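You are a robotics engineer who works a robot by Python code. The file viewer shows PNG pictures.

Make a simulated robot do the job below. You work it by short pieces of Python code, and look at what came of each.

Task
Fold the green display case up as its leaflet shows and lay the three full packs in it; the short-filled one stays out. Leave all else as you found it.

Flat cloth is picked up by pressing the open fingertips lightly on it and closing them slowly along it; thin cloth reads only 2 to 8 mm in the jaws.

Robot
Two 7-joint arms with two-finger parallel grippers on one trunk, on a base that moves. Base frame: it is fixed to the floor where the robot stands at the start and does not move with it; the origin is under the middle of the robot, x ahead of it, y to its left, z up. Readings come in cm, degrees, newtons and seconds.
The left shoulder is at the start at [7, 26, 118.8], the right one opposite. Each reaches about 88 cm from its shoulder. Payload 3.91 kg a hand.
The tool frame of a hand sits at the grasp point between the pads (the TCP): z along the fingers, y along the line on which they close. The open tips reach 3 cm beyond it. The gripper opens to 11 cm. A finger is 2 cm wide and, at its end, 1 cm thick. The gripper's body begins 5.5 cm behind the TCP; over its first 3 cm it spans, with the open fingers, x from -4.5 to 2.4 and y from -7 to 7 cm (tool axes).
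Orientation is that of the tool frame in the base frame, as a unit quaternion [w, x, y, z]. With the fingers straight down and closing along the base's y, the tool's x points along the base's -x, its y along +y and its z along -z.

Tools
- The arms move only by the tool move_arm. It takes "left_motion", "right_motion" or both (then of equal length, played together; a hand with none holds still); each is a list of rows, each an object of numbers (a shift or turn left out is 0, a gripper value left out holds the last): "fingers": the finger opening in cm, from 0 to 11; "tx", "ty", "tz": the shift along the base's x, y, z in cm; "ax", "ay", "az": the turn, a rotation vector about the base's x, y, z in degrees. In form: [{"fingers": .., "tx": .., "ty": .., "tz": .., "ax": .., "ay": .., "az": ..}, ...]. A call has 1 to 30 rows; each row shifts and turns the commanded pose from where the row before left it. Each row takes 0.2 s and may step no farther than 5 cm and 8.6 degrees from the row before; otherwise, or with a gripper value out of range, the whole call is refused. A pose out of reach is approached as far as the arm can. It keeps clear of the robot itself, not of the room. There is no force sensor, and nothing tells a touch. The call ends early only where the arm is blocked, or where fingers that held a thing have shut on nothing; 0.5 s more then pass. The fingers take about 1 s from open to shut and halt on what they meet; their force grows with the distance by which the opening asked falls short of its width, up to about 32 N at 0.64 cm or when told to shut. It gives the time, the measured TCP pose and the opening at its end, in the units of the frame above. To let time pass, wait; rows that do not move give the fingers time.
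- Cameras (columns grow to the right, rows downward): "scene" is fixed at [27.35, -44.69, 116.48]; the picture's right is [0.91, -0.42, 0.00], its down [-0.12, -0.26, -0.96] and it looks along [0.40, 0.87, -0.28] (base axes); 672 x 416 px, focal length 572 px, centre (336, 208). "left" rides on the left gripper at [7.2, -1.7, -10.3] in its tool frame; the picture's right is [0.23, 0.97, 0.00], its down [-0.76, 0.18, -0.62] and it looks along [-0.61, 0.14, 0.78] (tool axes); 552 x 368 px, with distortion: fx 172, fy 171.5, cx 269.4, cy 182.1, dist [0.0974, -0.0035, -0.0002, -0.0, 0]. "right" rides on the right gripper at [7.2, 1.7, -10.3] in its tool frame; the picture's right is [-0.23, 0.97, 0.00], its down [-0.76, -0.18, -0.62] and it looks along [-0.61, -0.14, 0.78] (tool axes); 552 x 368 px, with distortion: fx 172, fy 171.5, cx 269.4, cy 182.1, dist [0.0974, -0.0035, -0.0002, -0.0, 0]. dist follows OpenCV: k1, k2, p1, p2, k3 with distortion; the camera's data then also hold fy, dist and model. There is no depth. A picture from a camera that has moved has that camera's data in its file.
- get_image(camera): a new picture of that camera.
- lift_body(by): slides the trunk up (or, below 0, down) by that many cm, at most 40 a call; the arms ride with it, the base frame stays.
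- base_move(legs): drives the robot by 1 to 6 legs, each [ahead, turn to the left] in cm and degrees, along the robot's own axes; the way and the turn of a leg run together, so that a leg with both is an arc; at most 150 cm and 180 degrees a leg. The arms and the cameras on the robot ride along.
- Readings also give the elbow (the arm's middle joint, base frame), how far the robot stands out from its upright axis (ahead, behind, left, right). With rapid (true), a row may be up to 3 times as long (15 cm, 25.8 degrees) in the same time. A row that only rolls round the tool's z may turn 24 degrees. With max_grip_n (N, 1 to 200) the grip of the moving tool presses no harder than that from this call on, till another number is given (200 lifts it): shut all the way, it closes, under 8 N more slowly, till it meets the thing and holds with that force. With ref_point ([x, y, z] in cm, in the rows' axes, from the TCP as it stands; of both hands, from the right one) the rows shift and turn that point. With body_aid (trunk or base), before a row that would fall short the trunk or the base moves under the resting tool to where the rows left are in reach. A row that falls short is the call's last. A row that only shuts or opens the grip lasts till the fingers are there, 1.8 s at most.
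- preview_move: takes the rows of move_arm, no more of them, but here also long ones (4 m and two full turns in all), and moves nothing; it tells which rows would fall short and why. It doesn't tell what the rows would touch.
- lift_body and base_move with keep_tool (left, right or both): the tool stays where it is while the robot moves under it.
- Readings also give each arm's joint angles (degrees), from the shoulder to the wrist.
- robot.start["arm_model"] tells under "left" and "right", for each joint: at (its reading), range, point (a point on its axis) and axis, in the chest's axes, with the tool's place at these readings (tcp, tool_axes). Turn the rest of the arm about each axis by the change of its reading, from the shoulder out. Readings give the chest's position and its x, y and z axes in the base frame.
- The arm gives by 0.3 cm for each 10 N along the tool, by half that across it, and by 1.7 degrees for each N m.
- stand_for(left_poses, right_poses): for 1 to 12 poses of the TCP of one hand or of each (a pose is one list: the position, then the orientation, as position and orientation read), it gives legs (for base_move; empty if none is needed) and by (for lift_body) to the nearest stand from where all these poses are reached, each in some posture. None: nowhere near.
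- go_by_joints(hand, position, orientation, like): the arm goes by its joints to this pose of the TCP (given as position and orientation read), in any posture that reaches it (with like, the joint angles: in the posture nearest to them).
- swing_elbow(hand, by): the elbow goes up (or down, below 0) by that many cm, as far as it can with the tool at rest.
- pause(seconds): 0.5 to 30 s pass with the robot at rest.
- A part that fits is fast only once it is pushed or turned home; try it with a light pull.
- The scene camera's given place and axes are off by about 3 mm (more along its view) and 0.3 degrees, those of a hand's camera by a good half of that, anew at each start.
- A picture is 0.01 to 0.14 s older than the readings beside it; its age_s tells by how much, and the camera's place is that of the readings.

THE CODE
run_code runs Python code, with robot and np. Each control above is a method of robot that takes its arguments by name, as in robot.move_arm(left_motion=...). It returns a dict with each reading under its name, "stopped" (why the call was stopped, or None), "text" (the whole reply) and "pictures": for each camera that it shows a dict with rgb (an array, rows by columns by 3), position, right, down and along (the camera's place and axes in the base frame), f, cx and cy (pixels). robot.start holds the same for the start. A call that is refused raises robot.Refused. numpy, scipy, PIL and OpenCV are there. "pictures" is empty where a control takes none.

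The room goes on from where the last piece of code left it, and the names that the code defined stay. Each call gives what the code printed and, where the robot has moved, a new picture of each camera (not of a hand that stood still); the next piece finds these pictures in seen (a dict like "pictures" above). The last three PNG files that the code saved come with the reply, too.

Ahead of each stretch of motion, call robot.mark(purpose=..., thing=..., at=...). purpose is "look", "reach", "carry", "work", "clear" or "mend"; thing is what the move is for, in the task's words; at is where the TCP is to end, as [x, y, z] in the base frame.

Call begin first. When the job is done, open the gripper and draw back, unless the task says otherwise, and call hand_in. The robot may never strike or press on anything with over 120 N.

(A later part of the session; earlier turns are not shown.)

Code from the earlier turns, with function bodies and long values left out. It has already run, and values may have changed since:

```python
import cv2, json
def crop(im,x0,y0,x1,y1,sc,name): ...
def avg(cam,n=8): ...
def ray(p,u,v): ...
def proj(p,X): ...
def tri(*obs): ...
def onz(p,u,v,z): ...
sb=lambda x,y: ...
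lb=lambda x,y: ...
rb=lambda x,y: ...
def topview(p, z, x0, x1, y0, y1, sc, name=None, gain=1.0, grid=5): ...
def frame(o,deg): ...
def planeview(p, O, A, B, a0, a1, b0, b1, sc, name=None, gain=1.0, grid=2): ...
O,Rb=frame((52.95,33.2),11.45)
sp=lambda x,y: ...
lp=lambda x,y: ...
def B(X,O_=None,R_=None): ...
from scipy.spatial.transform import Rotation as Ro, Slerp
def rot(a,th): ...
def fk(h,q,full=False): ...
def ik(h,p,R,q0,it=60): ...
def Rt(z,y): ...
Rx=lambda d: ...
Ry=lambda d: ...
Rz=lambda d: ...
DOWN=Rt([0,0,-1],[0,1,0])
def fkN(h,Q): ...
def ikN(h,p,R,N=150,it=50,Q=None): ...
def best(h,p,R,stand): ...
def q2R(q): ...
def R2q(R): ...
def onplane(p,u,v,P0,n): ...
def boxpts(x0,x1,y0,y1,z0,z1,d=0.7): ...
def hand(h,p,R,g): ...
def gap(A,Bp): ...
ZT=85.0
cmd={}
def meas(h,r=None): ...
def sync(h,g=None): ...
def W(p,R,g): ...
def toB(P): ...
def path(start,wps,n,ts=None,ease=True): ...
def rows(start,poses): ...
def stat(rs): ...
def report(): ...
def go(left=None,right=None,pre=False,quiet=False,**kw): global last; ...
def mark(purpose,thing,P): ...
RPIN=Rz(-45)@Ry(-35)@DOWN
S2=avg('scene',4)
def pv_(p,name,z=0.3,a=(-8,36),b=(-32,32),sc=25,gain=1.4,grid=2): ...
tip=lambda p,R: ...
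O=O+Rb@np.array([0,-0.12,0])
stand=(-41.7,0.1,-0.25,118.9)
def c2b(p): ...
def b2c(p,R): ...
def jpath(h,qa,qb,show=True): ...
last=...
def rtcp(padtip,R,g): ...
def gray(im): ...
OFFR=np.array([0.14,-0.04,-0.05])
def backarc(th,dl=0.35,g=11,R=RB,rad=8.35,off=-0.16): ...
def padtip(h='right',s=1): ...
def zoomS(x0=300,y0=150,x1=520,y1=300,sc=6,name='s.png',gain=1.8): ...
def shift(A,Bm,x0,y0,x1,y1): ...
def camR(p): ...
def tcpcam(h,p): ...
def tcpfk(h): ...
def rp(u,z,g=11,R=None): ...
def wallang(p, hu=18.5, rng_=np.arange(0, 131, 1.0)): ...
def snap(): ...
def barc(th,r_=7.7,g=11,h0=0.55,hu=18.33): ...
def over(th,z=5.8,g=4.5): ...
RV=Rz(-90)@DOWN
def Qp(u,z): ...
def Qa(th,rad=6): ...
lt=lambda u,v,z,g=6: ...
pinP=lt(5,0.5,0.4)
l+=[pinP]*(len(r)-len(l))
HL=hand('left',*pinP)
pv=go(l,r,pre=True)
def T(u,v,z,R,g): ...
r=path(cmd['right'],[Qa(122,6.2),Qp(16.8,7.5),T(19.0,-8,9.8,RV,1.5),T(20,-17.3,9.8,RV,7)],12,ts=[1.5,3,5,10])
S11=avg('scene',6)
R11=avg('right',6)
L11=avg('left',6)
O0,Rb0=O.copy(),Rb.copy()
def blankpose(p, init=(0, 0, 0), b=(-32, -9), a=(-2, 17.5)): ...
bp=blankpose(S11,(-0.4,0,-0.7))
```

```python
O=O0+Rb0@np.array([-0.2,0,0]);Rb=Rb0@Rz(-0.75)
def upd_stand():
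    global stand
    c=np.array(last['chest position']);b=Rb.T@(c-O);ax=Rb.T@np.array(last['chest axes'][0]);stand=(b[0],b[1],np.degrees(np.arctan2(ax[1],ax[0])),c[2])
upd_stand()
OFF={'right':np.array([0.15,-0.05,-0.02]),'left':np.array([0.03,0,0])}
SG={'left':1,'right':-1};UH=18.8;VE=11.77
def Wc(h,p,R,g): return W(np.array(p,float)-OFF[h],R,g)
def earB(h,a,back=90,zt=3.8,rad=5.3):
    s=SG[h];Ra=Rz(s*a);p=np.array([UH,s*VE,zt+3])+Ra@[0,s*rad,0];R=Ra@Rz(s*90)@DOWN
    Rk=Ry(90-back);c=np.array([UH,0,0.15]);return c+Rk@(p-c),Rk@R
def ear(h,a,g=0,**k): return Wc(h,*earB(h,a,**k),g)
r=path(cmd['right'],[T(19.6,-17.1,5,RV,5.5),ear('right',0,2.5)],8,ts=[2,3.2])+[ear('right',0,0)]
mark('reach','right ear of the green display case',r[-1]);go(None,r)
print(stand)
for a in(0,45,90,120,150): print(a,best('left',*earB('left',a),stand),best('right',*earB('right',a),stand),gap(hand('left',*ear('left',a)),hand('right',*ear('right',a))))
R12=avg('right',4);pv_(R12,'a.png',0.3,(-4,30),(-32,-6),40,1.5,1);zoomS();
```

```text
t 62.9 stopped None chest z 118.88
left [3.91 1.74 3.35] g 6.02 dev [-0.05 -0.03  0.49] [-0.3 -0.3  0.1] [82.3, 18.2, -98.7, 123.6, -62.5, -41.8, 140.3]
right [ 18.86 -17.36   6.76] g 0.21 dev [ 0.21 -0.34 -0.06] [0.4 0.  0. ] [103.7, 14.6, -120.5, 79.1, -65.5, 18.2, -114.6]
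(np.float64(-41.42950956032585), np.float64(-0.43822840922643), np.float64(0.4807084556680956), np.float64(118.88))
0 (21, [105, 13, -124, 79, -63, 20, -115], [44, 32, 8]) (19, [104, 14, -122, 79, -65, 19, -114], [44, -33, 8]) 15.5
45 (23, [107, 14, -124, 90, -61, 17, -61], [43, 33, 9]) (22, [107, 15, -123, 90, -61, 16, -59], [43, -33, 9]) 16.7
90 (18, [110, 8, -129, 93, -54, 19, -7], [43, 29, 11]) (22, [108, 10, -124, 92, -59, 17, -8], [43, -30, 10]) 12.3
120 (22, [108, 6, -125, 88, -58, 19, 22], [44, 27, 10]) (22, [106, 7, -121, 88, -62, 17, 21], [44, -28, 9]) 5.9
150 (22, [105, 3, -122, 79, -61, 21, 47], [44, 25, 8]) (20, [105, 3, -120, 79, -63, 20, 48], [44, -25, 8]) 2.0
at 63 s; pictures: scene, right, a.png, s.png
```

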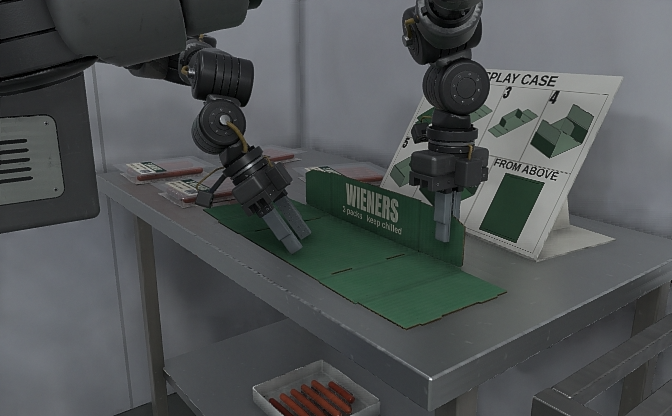

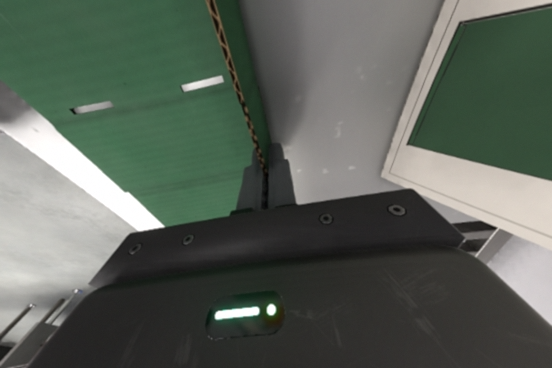

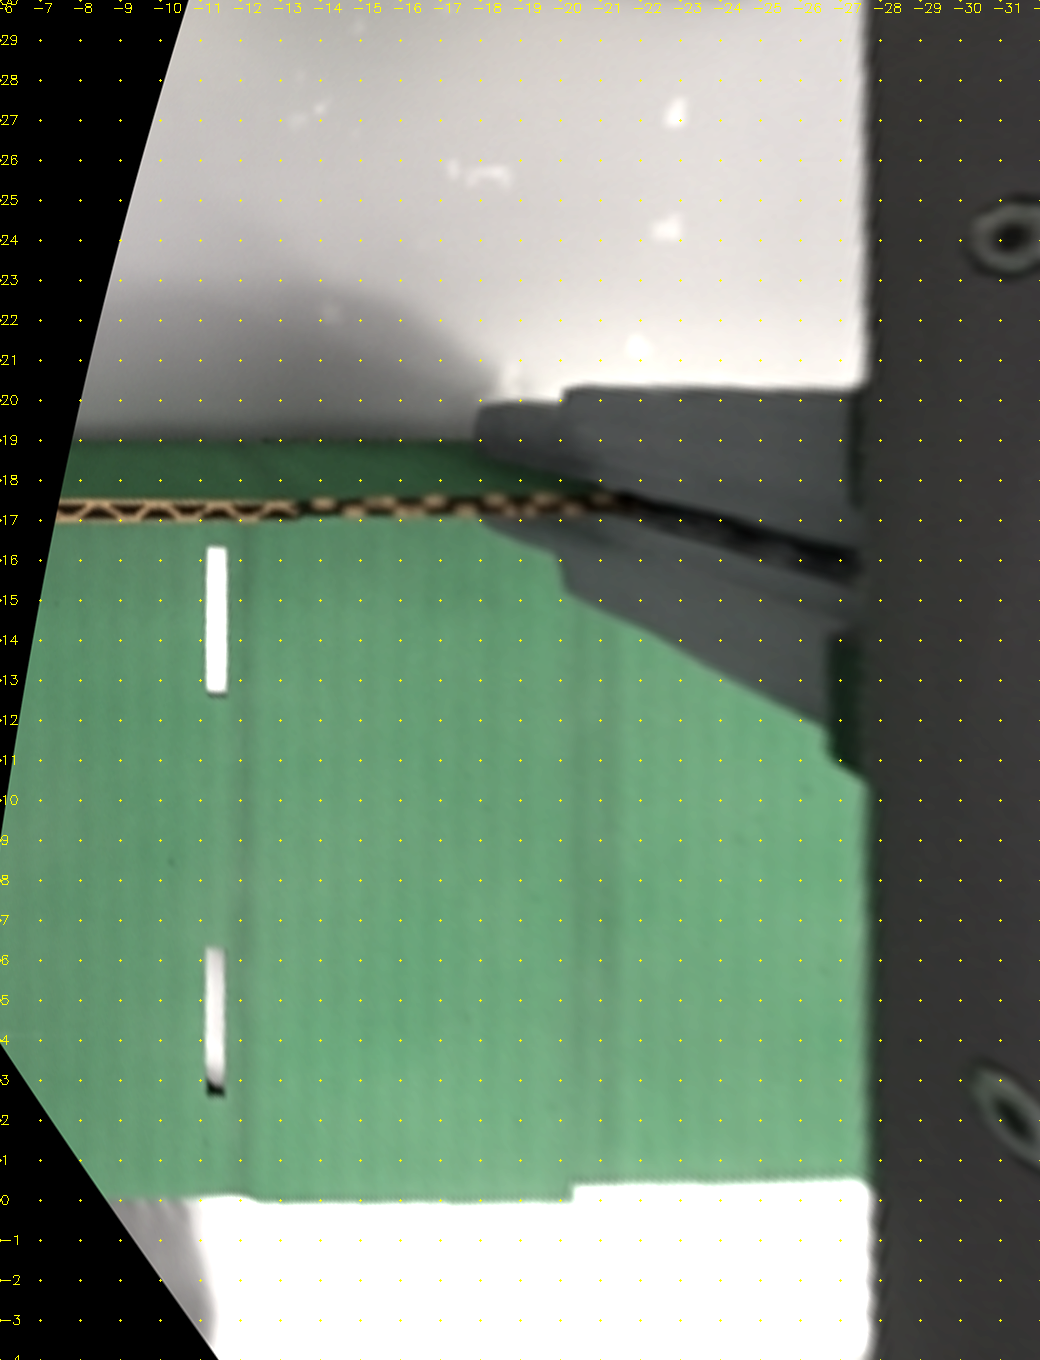

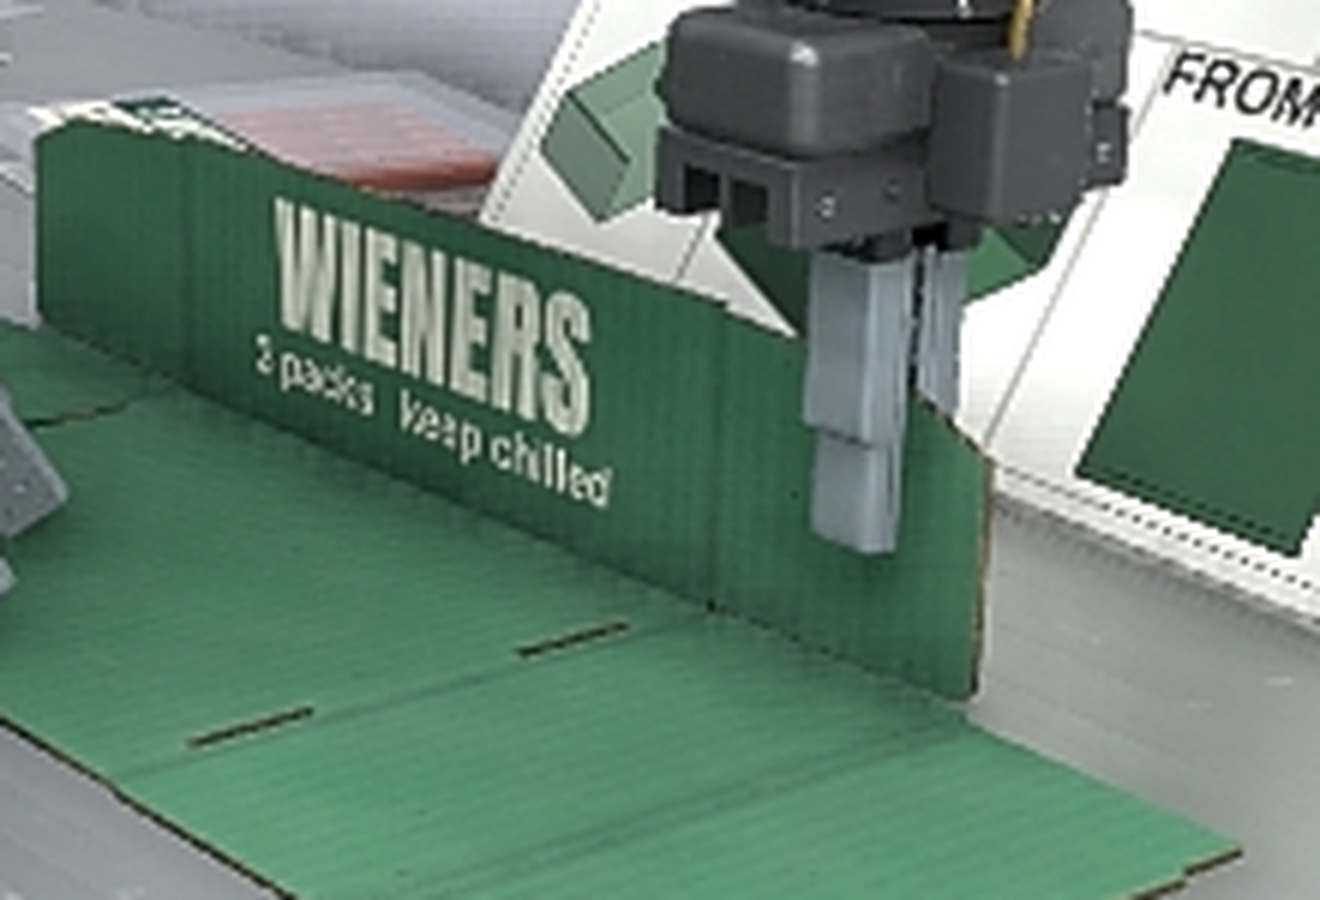

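```python
def lo(yaw,lean=0): return Rz(-45)@Ry(-lean)@Rz(yaw+45)@DOWN
l=path(cmd['left'],[T(5.6,1.5,4,lo(-55,30),6),T(11,9,9.5,lo(-150,12),5.5),T(17.5,16,10,lo(-255,0),5),T(18.8,17.07,8.8,lo(-270),5)],18,ts=[3,9,15.5,18])
HR=hand('right',*cmd['right']);print(stat(rows(cmd['left'],l)),min(gap(HR,hand('left',*P)) for P in l),[round(hand('left',*P)[:,2].min()-85,1) for P in l])
pv=go(l,None,pre=True)
if 'every row' in pv['text']:
    mark('reach','left ear of the green display case',ear('left',0));go(l,None,rapid=True)
    L13=avg('left',4);S13=avg('scene',4);pv_(L13,'a.png',0.3,(-4,30),(4,32),40,1.5,1);pv_(L13,'b.png',8.1,(10,26),(4,26),40,1.5,1)
```

```text
(18, np.float64(3.2), np.float64(25.8)) 13.4 [np.float64(0.3), np.float64(0.9), np.float64(1.6), np.float64(2.4), np.float64(3.4), np.float64(4.5), np.float64(6.0), np.float64(7.6), np.float64(8.7), np.float64(9.1), np.float64(9.4), np.float64(9.7), np.float64(9.9), np.float64(10.0), np.float64(9.7), np.float64(9.4), np.float64(9.1), np.float64(8.8)]
{'left_motion': (18, np.float64(3.2), np.float64(25.8))}
every row is in reach
t 67.0 stopped None chest z 118.95
left [18.63 17.   11.76] g 5.0 dev [-0.17 -0.07 -0.04] [-0.1  0.2  0.2] [111.9, 12.8, -126.1, 80.8, -62.4, 26.0, -112.8]
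right [ 18.98 -16.99   6.64] g 0.23 dev [ 0.33  0.03 -0.18] [ 0.3 -0.   0.2] [103.8, 14.5, -120.5, 79.1, -65.5, 18.2, -114.6]
at 67 s; pictures: scene, left, a.png, b.png
```

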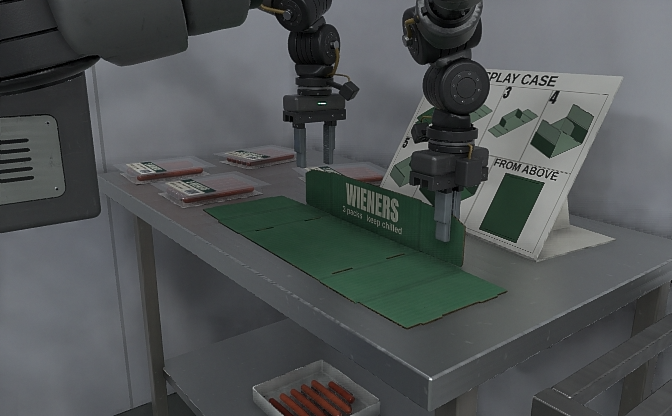

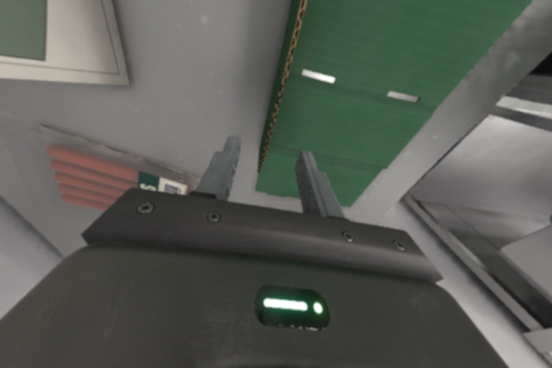

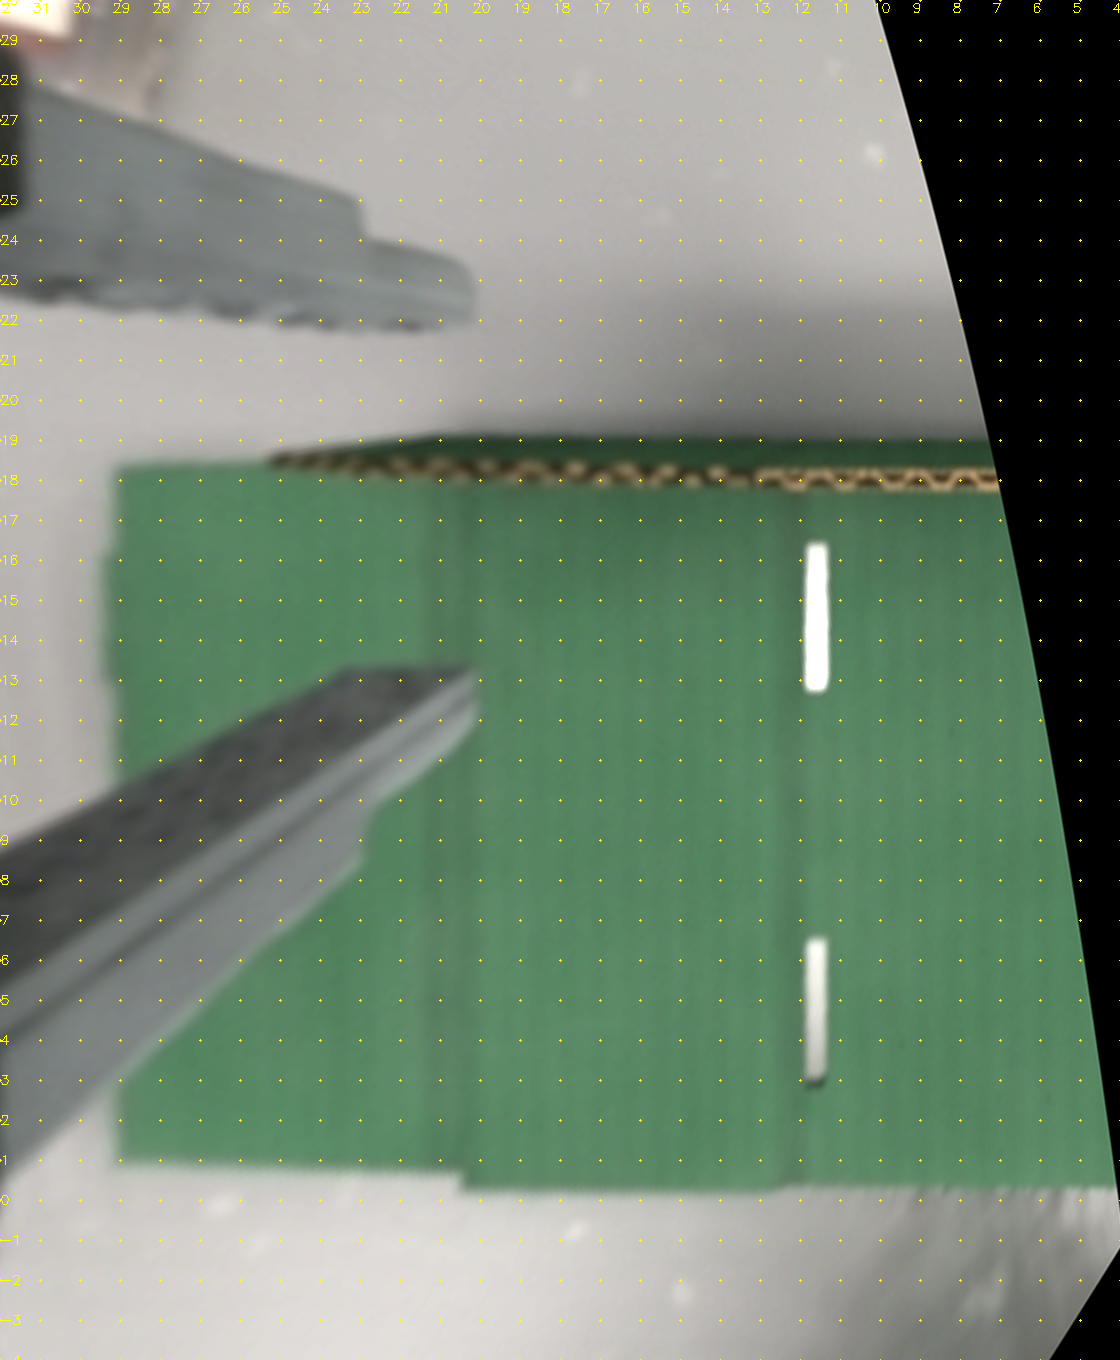

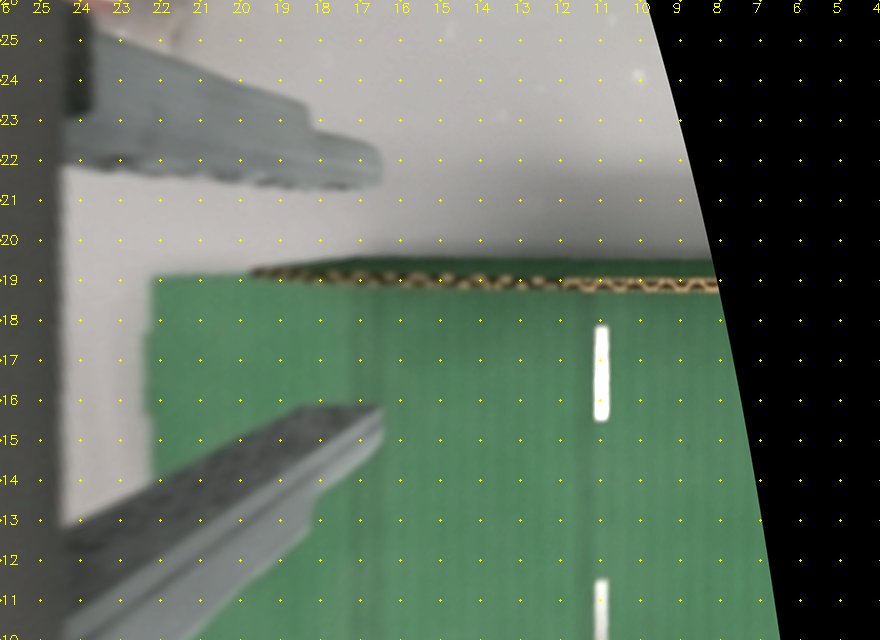

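```python
OFF['left']=np.array([-0.1,-0.05,0.0])
l=path(cmd['left'],[ear('left',0,2.5)],6)+[ear('left',0,0)]
go(l,None)
if 0.1<last['left_finger_gap']<0.5:
    A_=[3,9,17,25,33,41,49,57,65,73,81,89,97,105,111,115]
    bk=lambda a:90-2*min(1,a/30)
    mark('work','ears of the green display case',ear('right',145))
    go([ear('left',a,back=bk(a)) for a in A_],[ear('right',a,back=bk(a)) for a in A_])
    def yawdev(h): return np.degrees(Ro.from_matrix(meas(h)[1]@cmd[h][1].T).as_rotvec())[2]
    for A_ in([120,126,131],[136,141,145]):
        if max(abs(yawdev('left')),abs(yawdev('right')))>0.8 or last['left_finger_gap']>0.36: print('resists');break
        go([ear('left',a,back=88) for a in A_],[ear('right',a,back=88) for a in A_])
    zoomS(260,130,520,330,5);
```

```text
t 69.1 stopped None chest z 118.95
left [18.79 17.16  6.76] g 0.23 dev [-0.11  0.04 -0.04] [-0.2  0.1  0.1] [106.6, 12.7, -127.1, 79.9, -59.3, 21.6, -112.6]
right [ 18.99 -16.97   6.64] g 0.23 dev [ 0.34  0.05 -0.18] [ 0.3 -0.   0.2] [103.8, 14.5, -120.5, 79.1, -65.5, 18.1, -114.6]
t 72.7 stopped None chest z 118.98
left [14.33  9.53  6.98] g 0.22 dev [-0.   -0.05  0.02] [ 0.1 -0.1 -0.2] [101.4, 8.7, -112.2, 83.6, -71.4, 15.1, 9.2]
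right [14.4  -9.37  6.91] g 0.24 dev [ 0.32  0.11 -0.07] [-0.  -0.2 -0.1] [101.9, 8.6, -113.2, 84.3, -70.2, 15.5, 11.2]
t 73.6 stopped None chest z 118.82
left [15.05  8.32  6.82] g 0.22 dev [-0.09 -0.02 -0.12] [ 0.2 -0.  -0.1] [101.8, 6.0, -113.8, 80.1, -70.3, 17.1, 24.6]
right [15.07 -8.21  6.84] g 0.24 dev [ 0.18  0.03 -0.12] [-0.1 -0.2  0.4] [102.3, 6.0, -114.6, 80.8, -69.3, 17.5, 26.1]
t 74.6 stopped None chest z 118.84
left [16.12  7.4   6.83] g 0.22 dev [ 0.02 -0.07 -0.07] [ 0.   0.  -0.2] [102.1, 3.5, -115.9, 76.1, -69.0, 19.5, 37.3]
right [16.05 -7.29  6.83] g 0.24 dev [ 0.2   0.09 -0.09] [-0.1 -0.   0.3] [100.8, 4.1, -113.0, 75.8, -71.7, 17.7, 37.1]
at 75 s; pictures: scene, right, left, s.png
```

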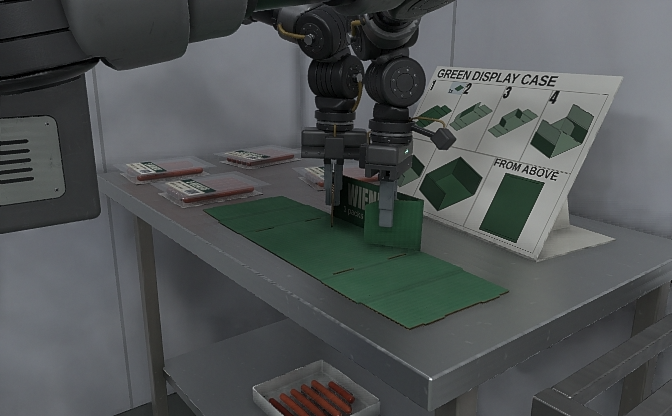

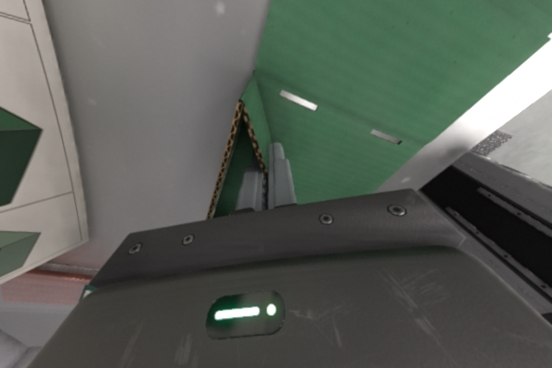

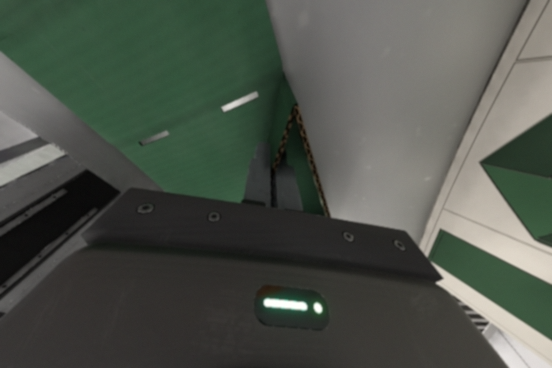

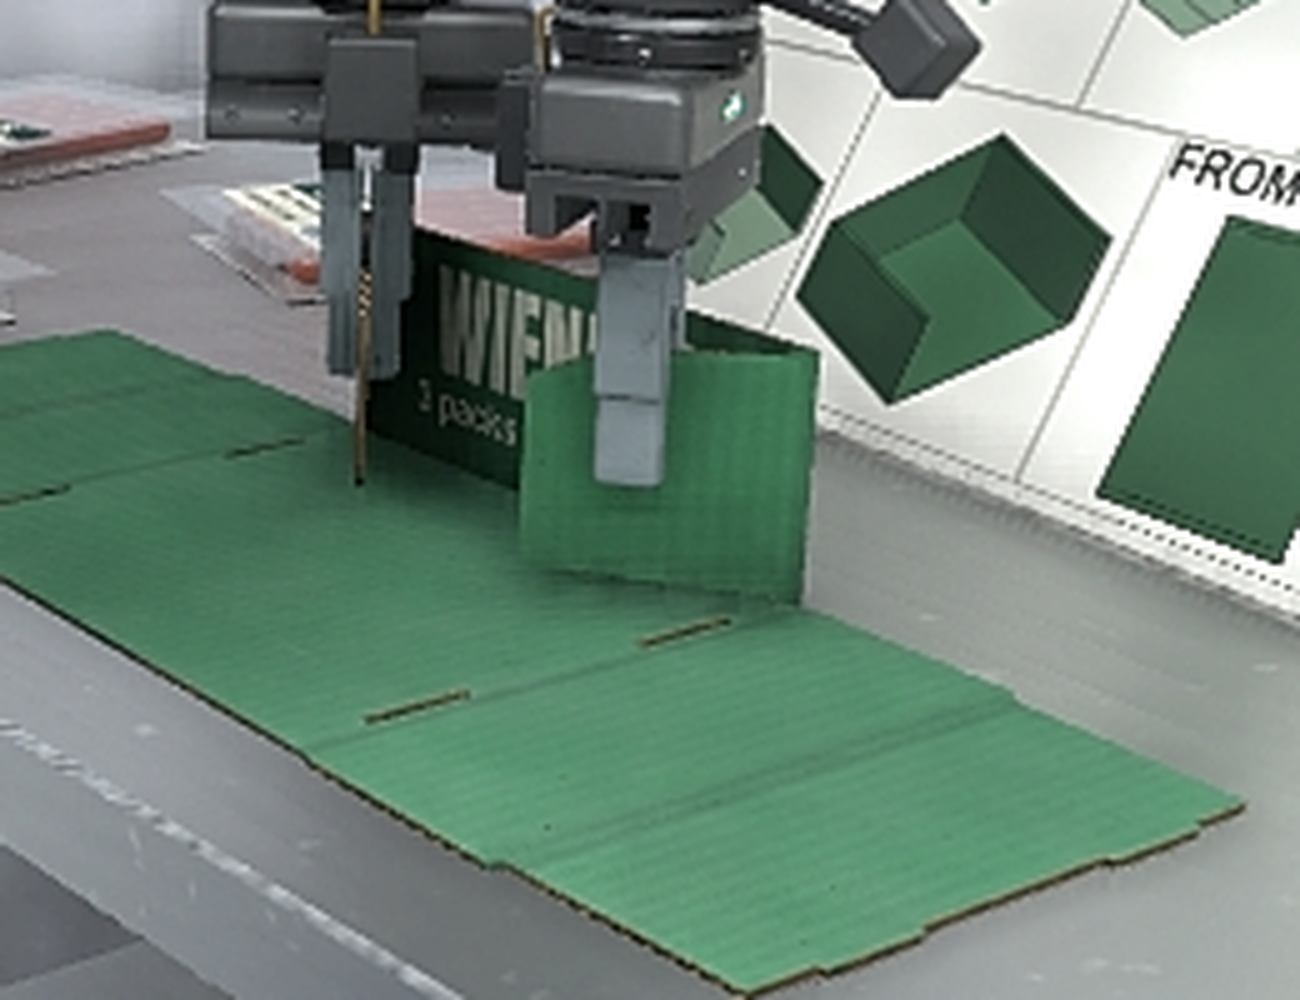

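```python
O1,Rb1=O.copy(),Rb.copy()
def setframe(Ob,Rbb,du=0,dv=0,yaw=0):
    global O,Rb
    O=Ob+Rbb@np.array([du,dv,0.]);Rb=Rbb@Rz(yaw)
l=[];r=[];n=12
for i in range(1,n+1):
    s=i/n;s=s-0.5*np.sin(2*np.pi*s)/(2*np.pi);setframe(O1,Rb1,-4.6*s,-4*s,2.1*s)
    l.append(ear('left',145-62*s,back=88));r.append(ear('right',145-62*s,back=88))
upd_stand();print(stand,stat(rows(cmd['right'],r)))
def backB(h,v,back=90,lift=0,zt=3.8):
    p=np.array([UH,v,zt+3]);R=Rz(-SG[h]*90)@DOWN;Rk=Ry(90-back);c=np.array([UH,0,0.15]);return c+Rk@(p-c)+[0,0,lift],Rk@R
def back(h,v,g=0,**k): return Wc(h,*backB(h,v,**k),g)
for h,v in(('right',-4),('left',5)):
    for bk_,lf in((90,0),(72,0),(75,9)): print(h,bk_,lf,best(h,*backB(h,v,bk_,lf),stand))
mark('work','ears of the green display case',r[-1]);go(l,r)
r=path(cmd['right'],[ear('right',83,3.5,back=88)],2)
r+=path(r[-1],[ear('right',83,4,back=88,zt=9.3),Wc('right',(16.5,-8,13),Rz(-222)@DOWN,4),back('right',-4,4,back=88,zt=9.3),back('right',-4,2.5,back=88)],16,ts=[4,7.5,11.5,16])+[back('right',-4,0,back=88)]
HL=hand('left',*cmd['left']);print(min(gap(HL,hand('right',*P)) for P in r))
pv=go(None,r,pre=True)
```

```text
(np.float64(-36.45440473038661), np.float64(4.838490161409517), np.float64(-1.619291544331903), np.float64(118.84)) (12, np.float64(1.4), np.float64(7.9))
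right 90 0 (23, [107, 4, -122, 86, -60, 19, 81], [44, -26, 9])
right 72 0 (14, [102, -8, -133, 55, -69, 50, 59], [44, -19, 5])
right 75 9 (13, [115, -6, -134, 66, -64, 55, 66], [42, -20, 14])
left 90 0 (18, [107, -4, -123, 80, -58, 22, 87], [43, 21, 9])
left 72 0 (7, [101, -15, -136, 48, -66, 56, 65], [43, 14, 5])
left 75 9 (10, [114, -12, -135, 60, -61, 59, 74], [41, 16, 13])
t 77.4 stopped None chest z 118.97
left [13.96 12.48  7.09] g 0.21 dev [0.09 0.01 0.11] [ 0.1 -0.  -0.1] [107.7, 8.9, -119.8, 99.9, -60.7, 14.7, -5.8]
right [ 13.97 -12.41   6.87] g 0.2 dev [ 0.34 -0.05 -0.13] [-0.1 -0.   0.2] [107.2, 18.5, -119.6, 102.9, -63.5, 12.6, -16.3]
6.1
{'right_motion': (19, np.float64(2.6), np.float64(21.2))}
every row is in reach
at 77 s; pictures: scene, right, left
```

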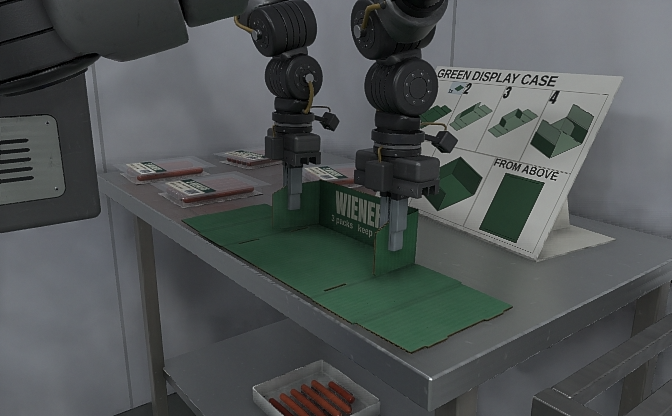

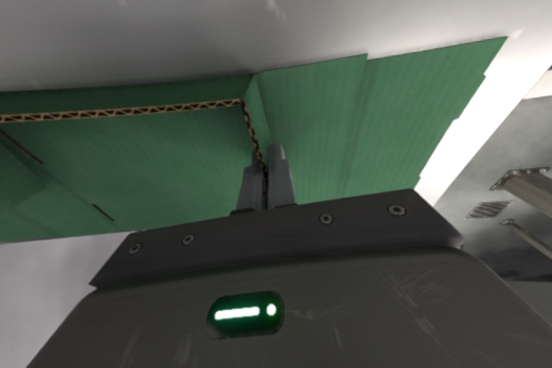

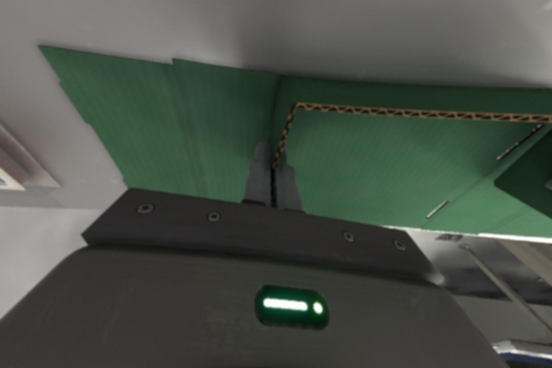

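```python
OFF['right']=np.array([0.22,0,-0.08]);OFF['left']=np.array([0,-0.03,-0.03])
r=path(cmd['right'],[ear('right',83,3.5,back=88)],2)
r+=path(r[-1],[ear('right',83,4,back=88,zt=9.3),Wc('right',(16.5,-7,13),Rz(-222)@DOWN,4),back('right',-2,4,back=88,zt=9.3)],13,ts=[4,8.5,13])
print(stat(rows(cmd['right'],r)),min(gap(HL,hand('right',*P)) for P in r))
mark('reach','back wall of the green display case',back('right',-2));go(None,r,rapid=True)
def blankpose(p,init=(0,0,0),b=(-32,-15),a=(-1,17.5)):
    ref=planeview(S2,O0+[0,0,85.3],Rb0[:,0],Rb0[:,1],a[0],a[1],b[0],b[1],8,None,1,0).astype(np.float32)
    f=lambda im:cv2.GaussianBlur(im[...,1]-im[...,0]+0.2*im[...,1],(0,0),3)
    n=lambda x:(x-x.mean())/x.std();ref=n(f(ref))
    def res(x):
        R=Rb@Rz(x[2]);return (n(f(planeview(p,O+Rb@[x[0],x[1],85.3],R[:,0],R[:,1],a[0],a[1],b[0],b[1],8,None,1,0).astype(np.float32)))-ref).ravel()
    x=np.array(init,float)
    for i in range(15):
        r0=res(x);J=np.stack([(res(x+d)-res(x-d))/2/d.sum() for d in np.diag([.1,.1,.3])],1);x-=np.linalg.lstsq(J,r0,rcond=None)[0]
    return x.round(2),round(float(r0.std()),2)
S14=avg('scene',4);R14=avg('right',4);L14=avg('left',4);print(blankpose(S14))
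pv_(R14,'a.png',0.3,(-4,24),(-18,22),40,1.5,1);pv_(L14,'b.png',0.3,(-4,24),(-10,32),40,1.5,1)
```

```text
(15, np.float64(2.7), np.float64(17.4)) 4.1
t 82.0 stopped None chest z 118.86
left [13.98 12.51  7.1 ] g 0.21 dev [0.1  0.04 0.12] [0.  0.1 0.2] [107.7, 9.0, -119.7, 99.8, -60.8, 14.9, -5.6]
right [19.09 -2.17 12.27] g 4.12 dev [ 0.09 -0.17 -0.1 ] [-0.3 -0.2  0.1] [108.3, 2.2, -113.7, 79.8, -71.4, 23.7, 75.5]
(array([ 0.38, -0.09,  0.68]), 0.13)
at 82 s; pictures: scene, right, a.png, b.png
```

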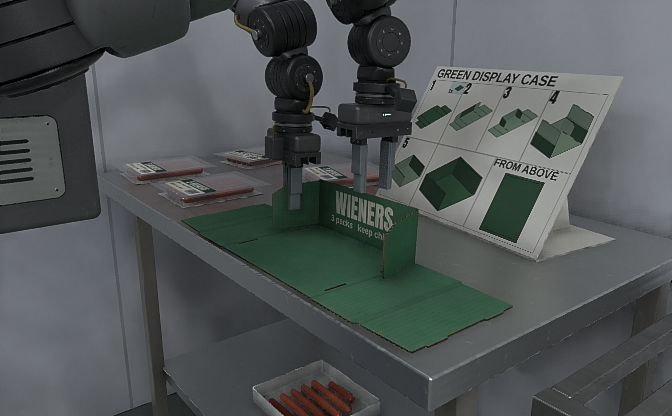

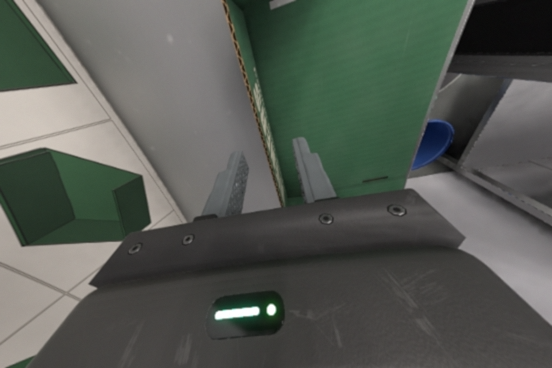

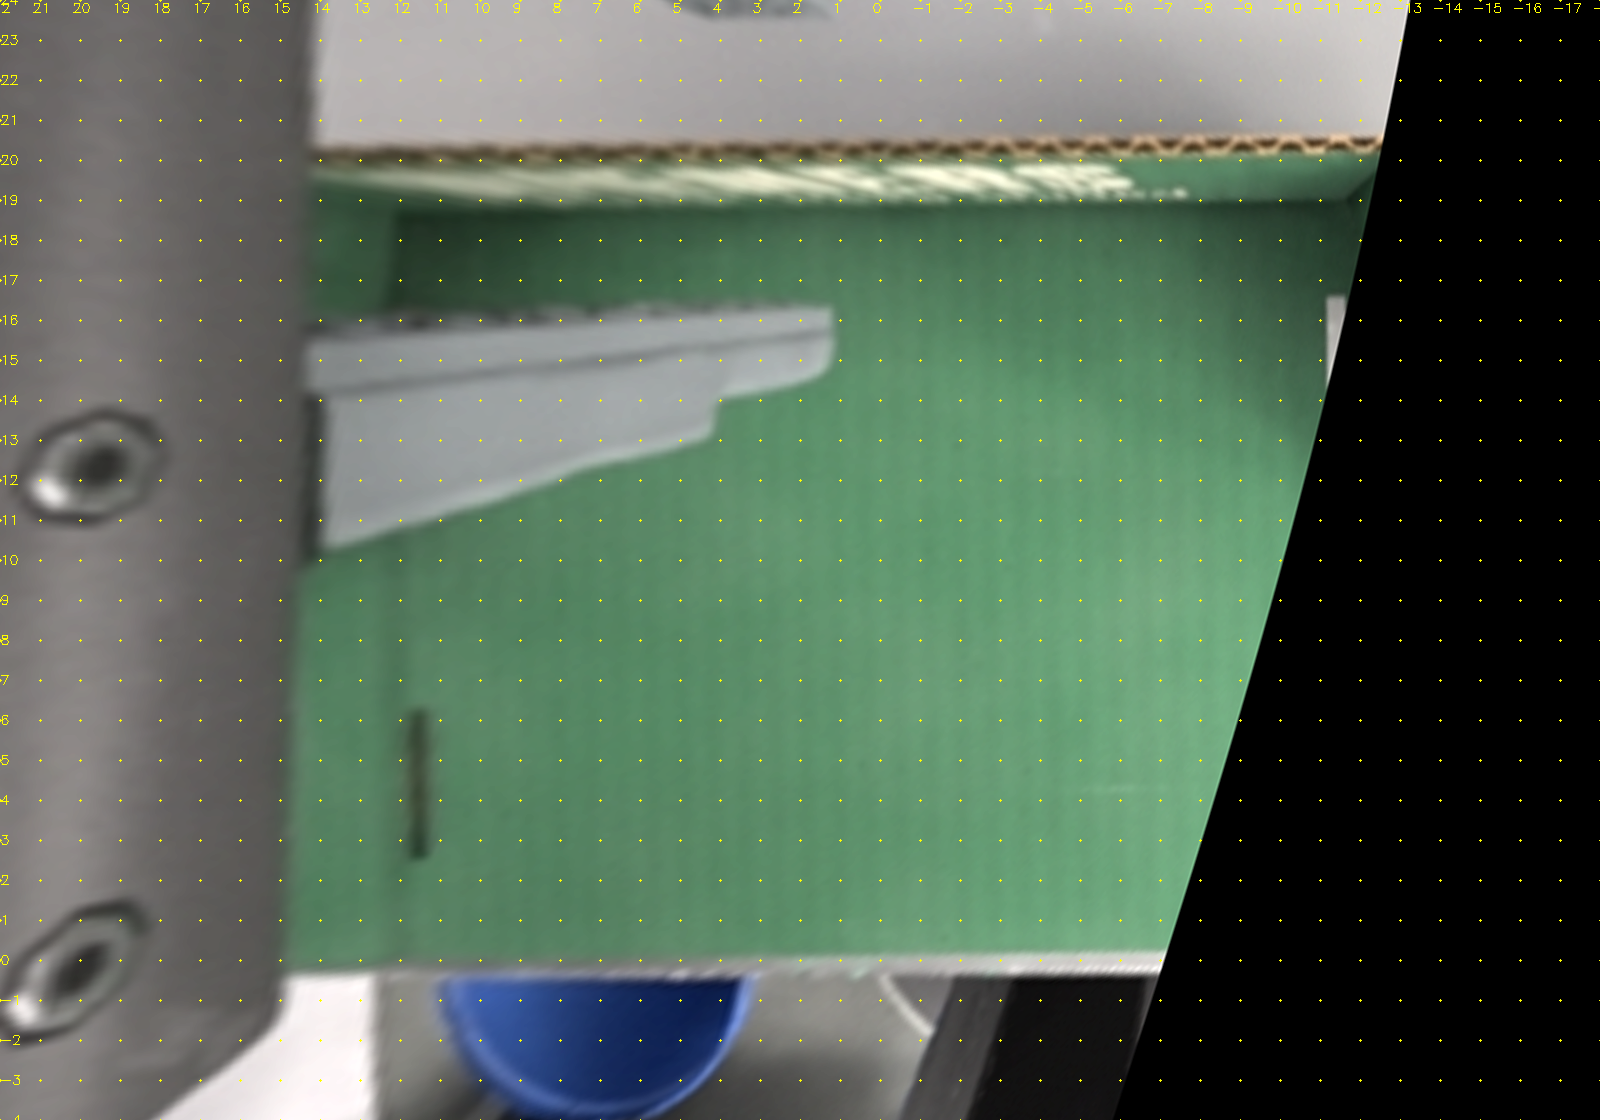

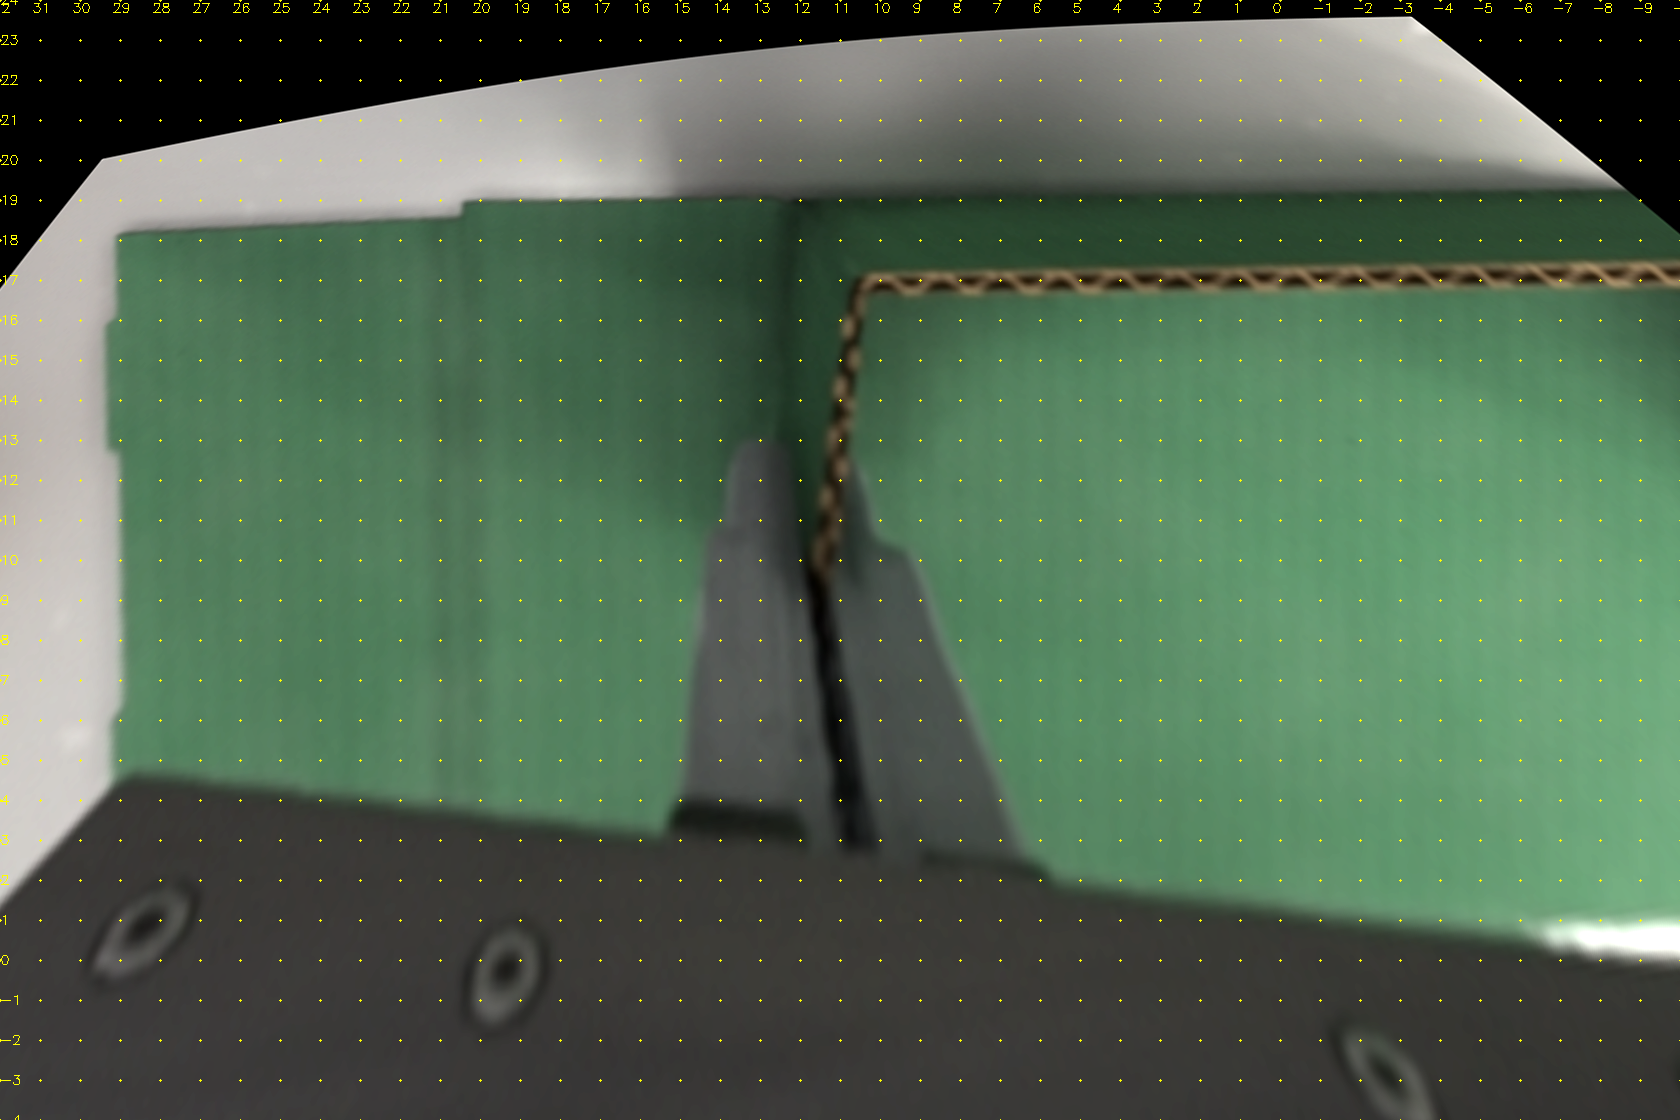

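```python
print('bucket',onz(R14,440,140,25),onz(R14,454,125,25))
setframe(O.copy(),Rb.copy(),0.2,0,0.6);upd_stand()
r=path(cmd['right'],[back('right',-2,2.5,back=88)],6)+[back('right',-2,0,back=88)]
go(None,r)
def Rw(h,lam): return Rx(-SG[h]*lam)@Rz(180)@DOWN
def wk(h,u,v,z,lam,g=0,ref='mid'):
    # fingertip point at (u, side*v, z); ref: mid, top (back corner of inner finger), outer (outer pad tip)
    s=SG[h];R=Rw(h,lam);e=np.array([0,-s*np.cos(np.radians(lam)),np.sin(np.radians(lam))])
    d={'mid':0,'top':g/2+1,'outer':-g/2,'inner':g/2}[ref]
    return Wc(h,np.array([u,s*v,z])-d*e-3*R[:,2],R,g)
def tilt(h,v,k,bk=76,roll=9,lift=4):
    p,R=backB(h,v,bk);s=SG[h];c=np.array([0,s*12.1,0]);Rr=Rx(-s*roll*k);return Wc(h,c+Rr@(p-c)+[0,0,lift*k],Rr@R,0)
if 0.1<last['right_finger_gap']<0.5:
    l=path(cmd['left'],[ear('left',83,3.5,back=88)],2)
    l+=path(l[-1],[ear('left',82,3.5,back=88,zt=9.6),wk('left',14.5,24,11,25,1),wk('left',15,32.5,8,48,0),wk('left',15,31.5,4.2,55,0)],22,ts=[4,11,18,22])
    r=[cmd['right']]*16+path(cmd['right'],[tilt('right',-2,1)],8)
    print(stat(rows(cmd['left'],l)));pv=go(l,r,pre=True)
    if 'every row' in pv['text']:
        mark('reach','left side wall of the green display case',l[-1]);go(l,r);S15=zoomS(130,100,530,370,4);L15=avg('left',4)
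```

```text
bucket [-18.21  63.52  25.  ] [-19.68  56.31  25.  ]
t 84.0 stopped None chest z 118.86
left [13.91 12.36  7.09] g 0.21 dev [0.1  0.04 0.11] [-0.  -0.   0.2] [107.7, 9.0, -119.7, 99.9, -60.7, 14.8, -5.5]
right [19.18 -2.04  6.71] g 0.23 dev [ 0.37 -0.04 -0.17] [-0.2  0.1 -0.2] [102.4, 1.6, -115.4, 78.2, -68.5, 19.0, 75.0]
(24, np.float64(3.7), np.float64(6.0))
{'left_motion': (24, np.float64(3.7), np.float64(6.0)), 'right_motion': (24, np.float64(1.1), np.float64(2.9))}
every row is in reach
t 89.4 stopped None chest z 118.82
left [14.92 34.11  5.97] g 0.0 dev [-0.08  0.12  0.02] [-0.2  0.   0.3] [92.0, 62.6, -117.5, 96.6, -25.4, 40.3, -40.0]
right [20.34 -3.28 12.1 ] g 0.19 dev [ 0.15 -0.13 -0.08] [-0.3 -0.1 -0.2] [105.1, 2.4, -116.3, 65.0, -72.0, 40.7, 60.1]
at 89 s; pictures: scene, right, left, s.png
```

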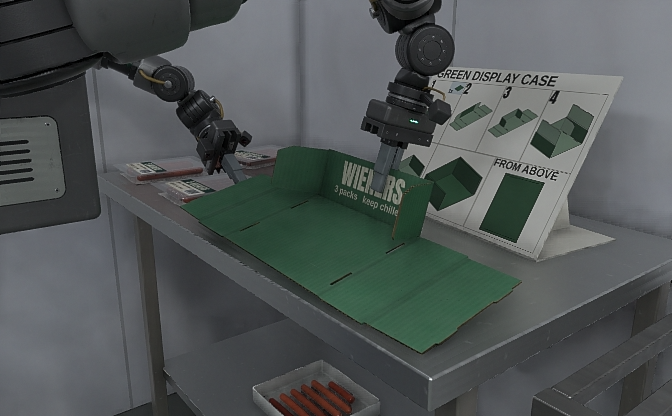

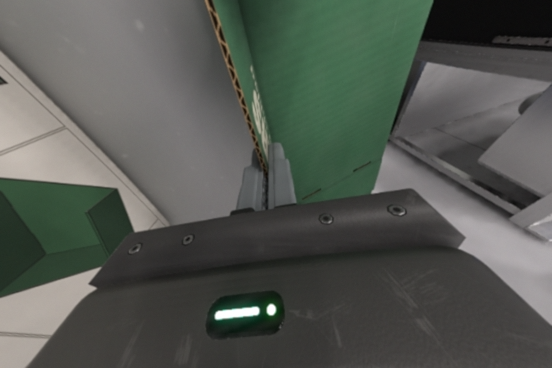

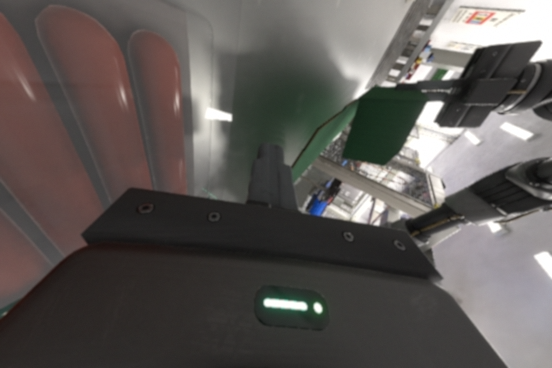

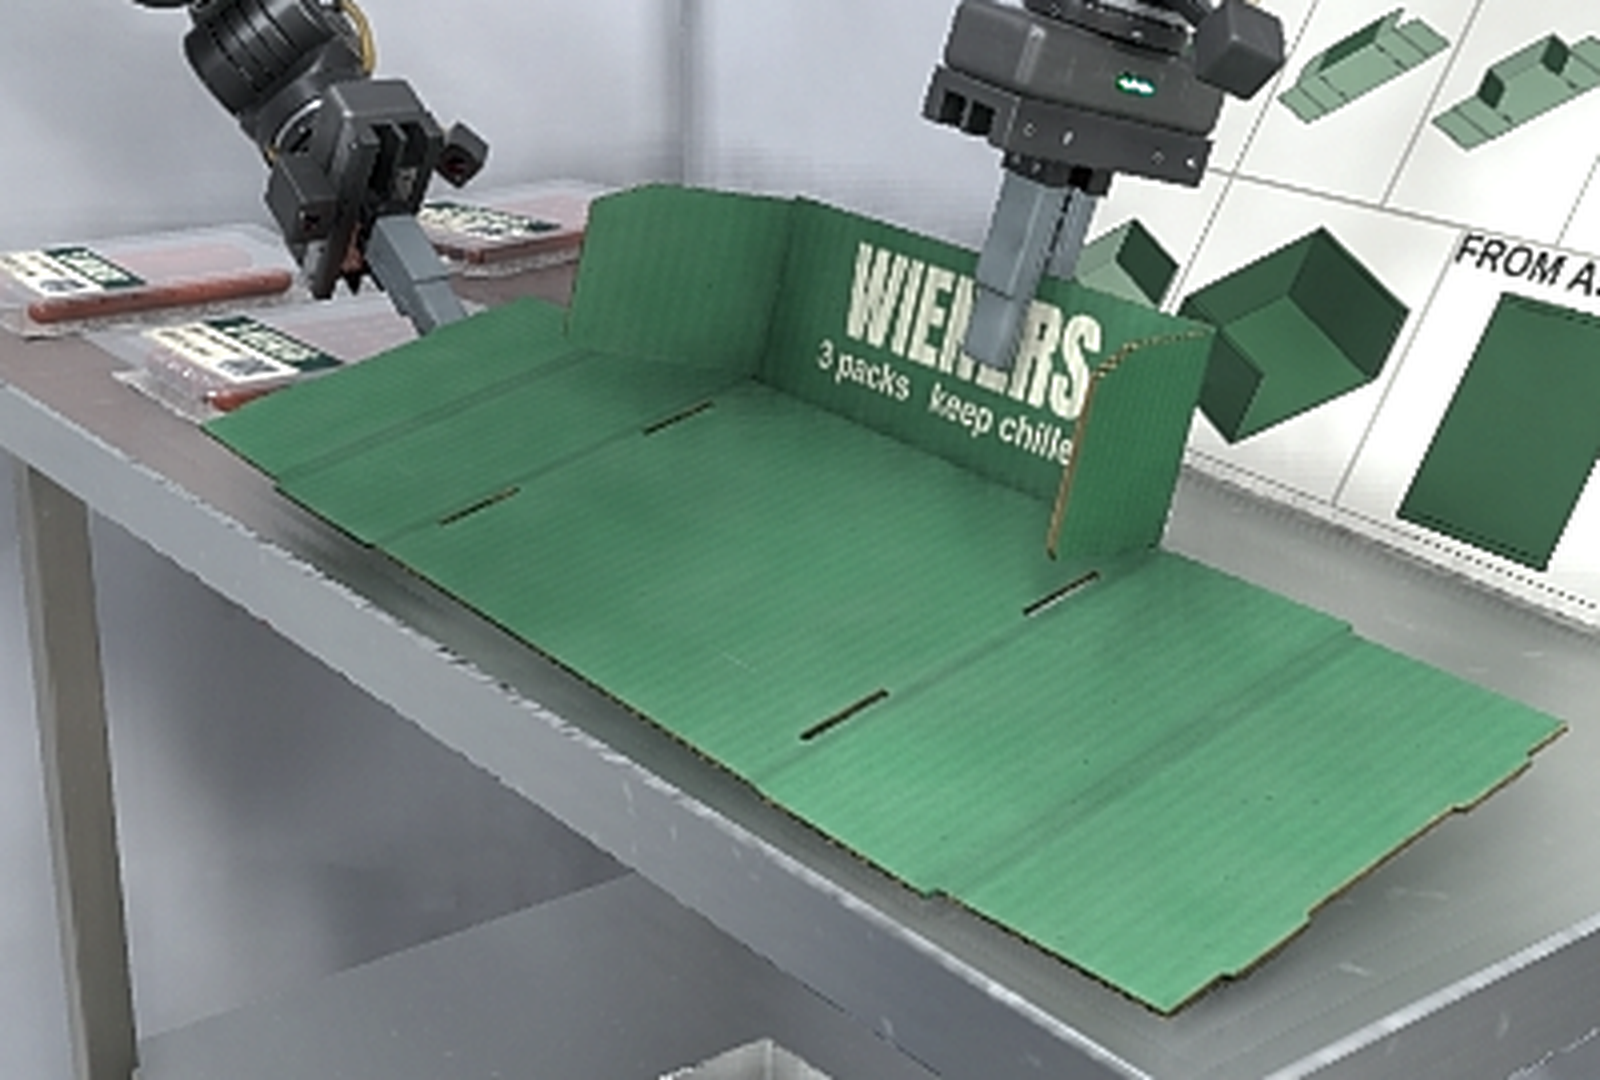

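```python
sz=lambda x,y:(S15,130+x/4,100+y/4)
Bz=lambda X:(B(X)-[0,0,ZT]).round(2)
X,e=tri(sz(520,296),(L15,316.5,130));print(Bz(X),e)
onv=lambda o,v:Bz(onplane(*o,O+Rb@[0,v,0],Rb[:,1]))
print('front corner',onv(sz(203,425),28.7),'spine front',onv(sz(276,488),20.1),'hinge front',onv(sz(377,545),11.8),'right hinge front',onv(sz(757,788),-12.1),'ear tip',onv(sz(568,330),13.6))
crop(np.clip(L15['rgb']*1.6,0,255).astype(np.uint8),230,70,430,220,6,'a.png')
```

```text
[17.51 28.94  6.42] [0.03, 0.03]
front corner [ 0.74 28.7   2.9 ] spine front [ 0.17 20.1   2.21] hinge front [ 0.53 11.8   1.88] right hinge front [  1.4  -12.1    0.04] ear tip [10.71 13.6   8.69]
at 89 s; pictures: a.png
```

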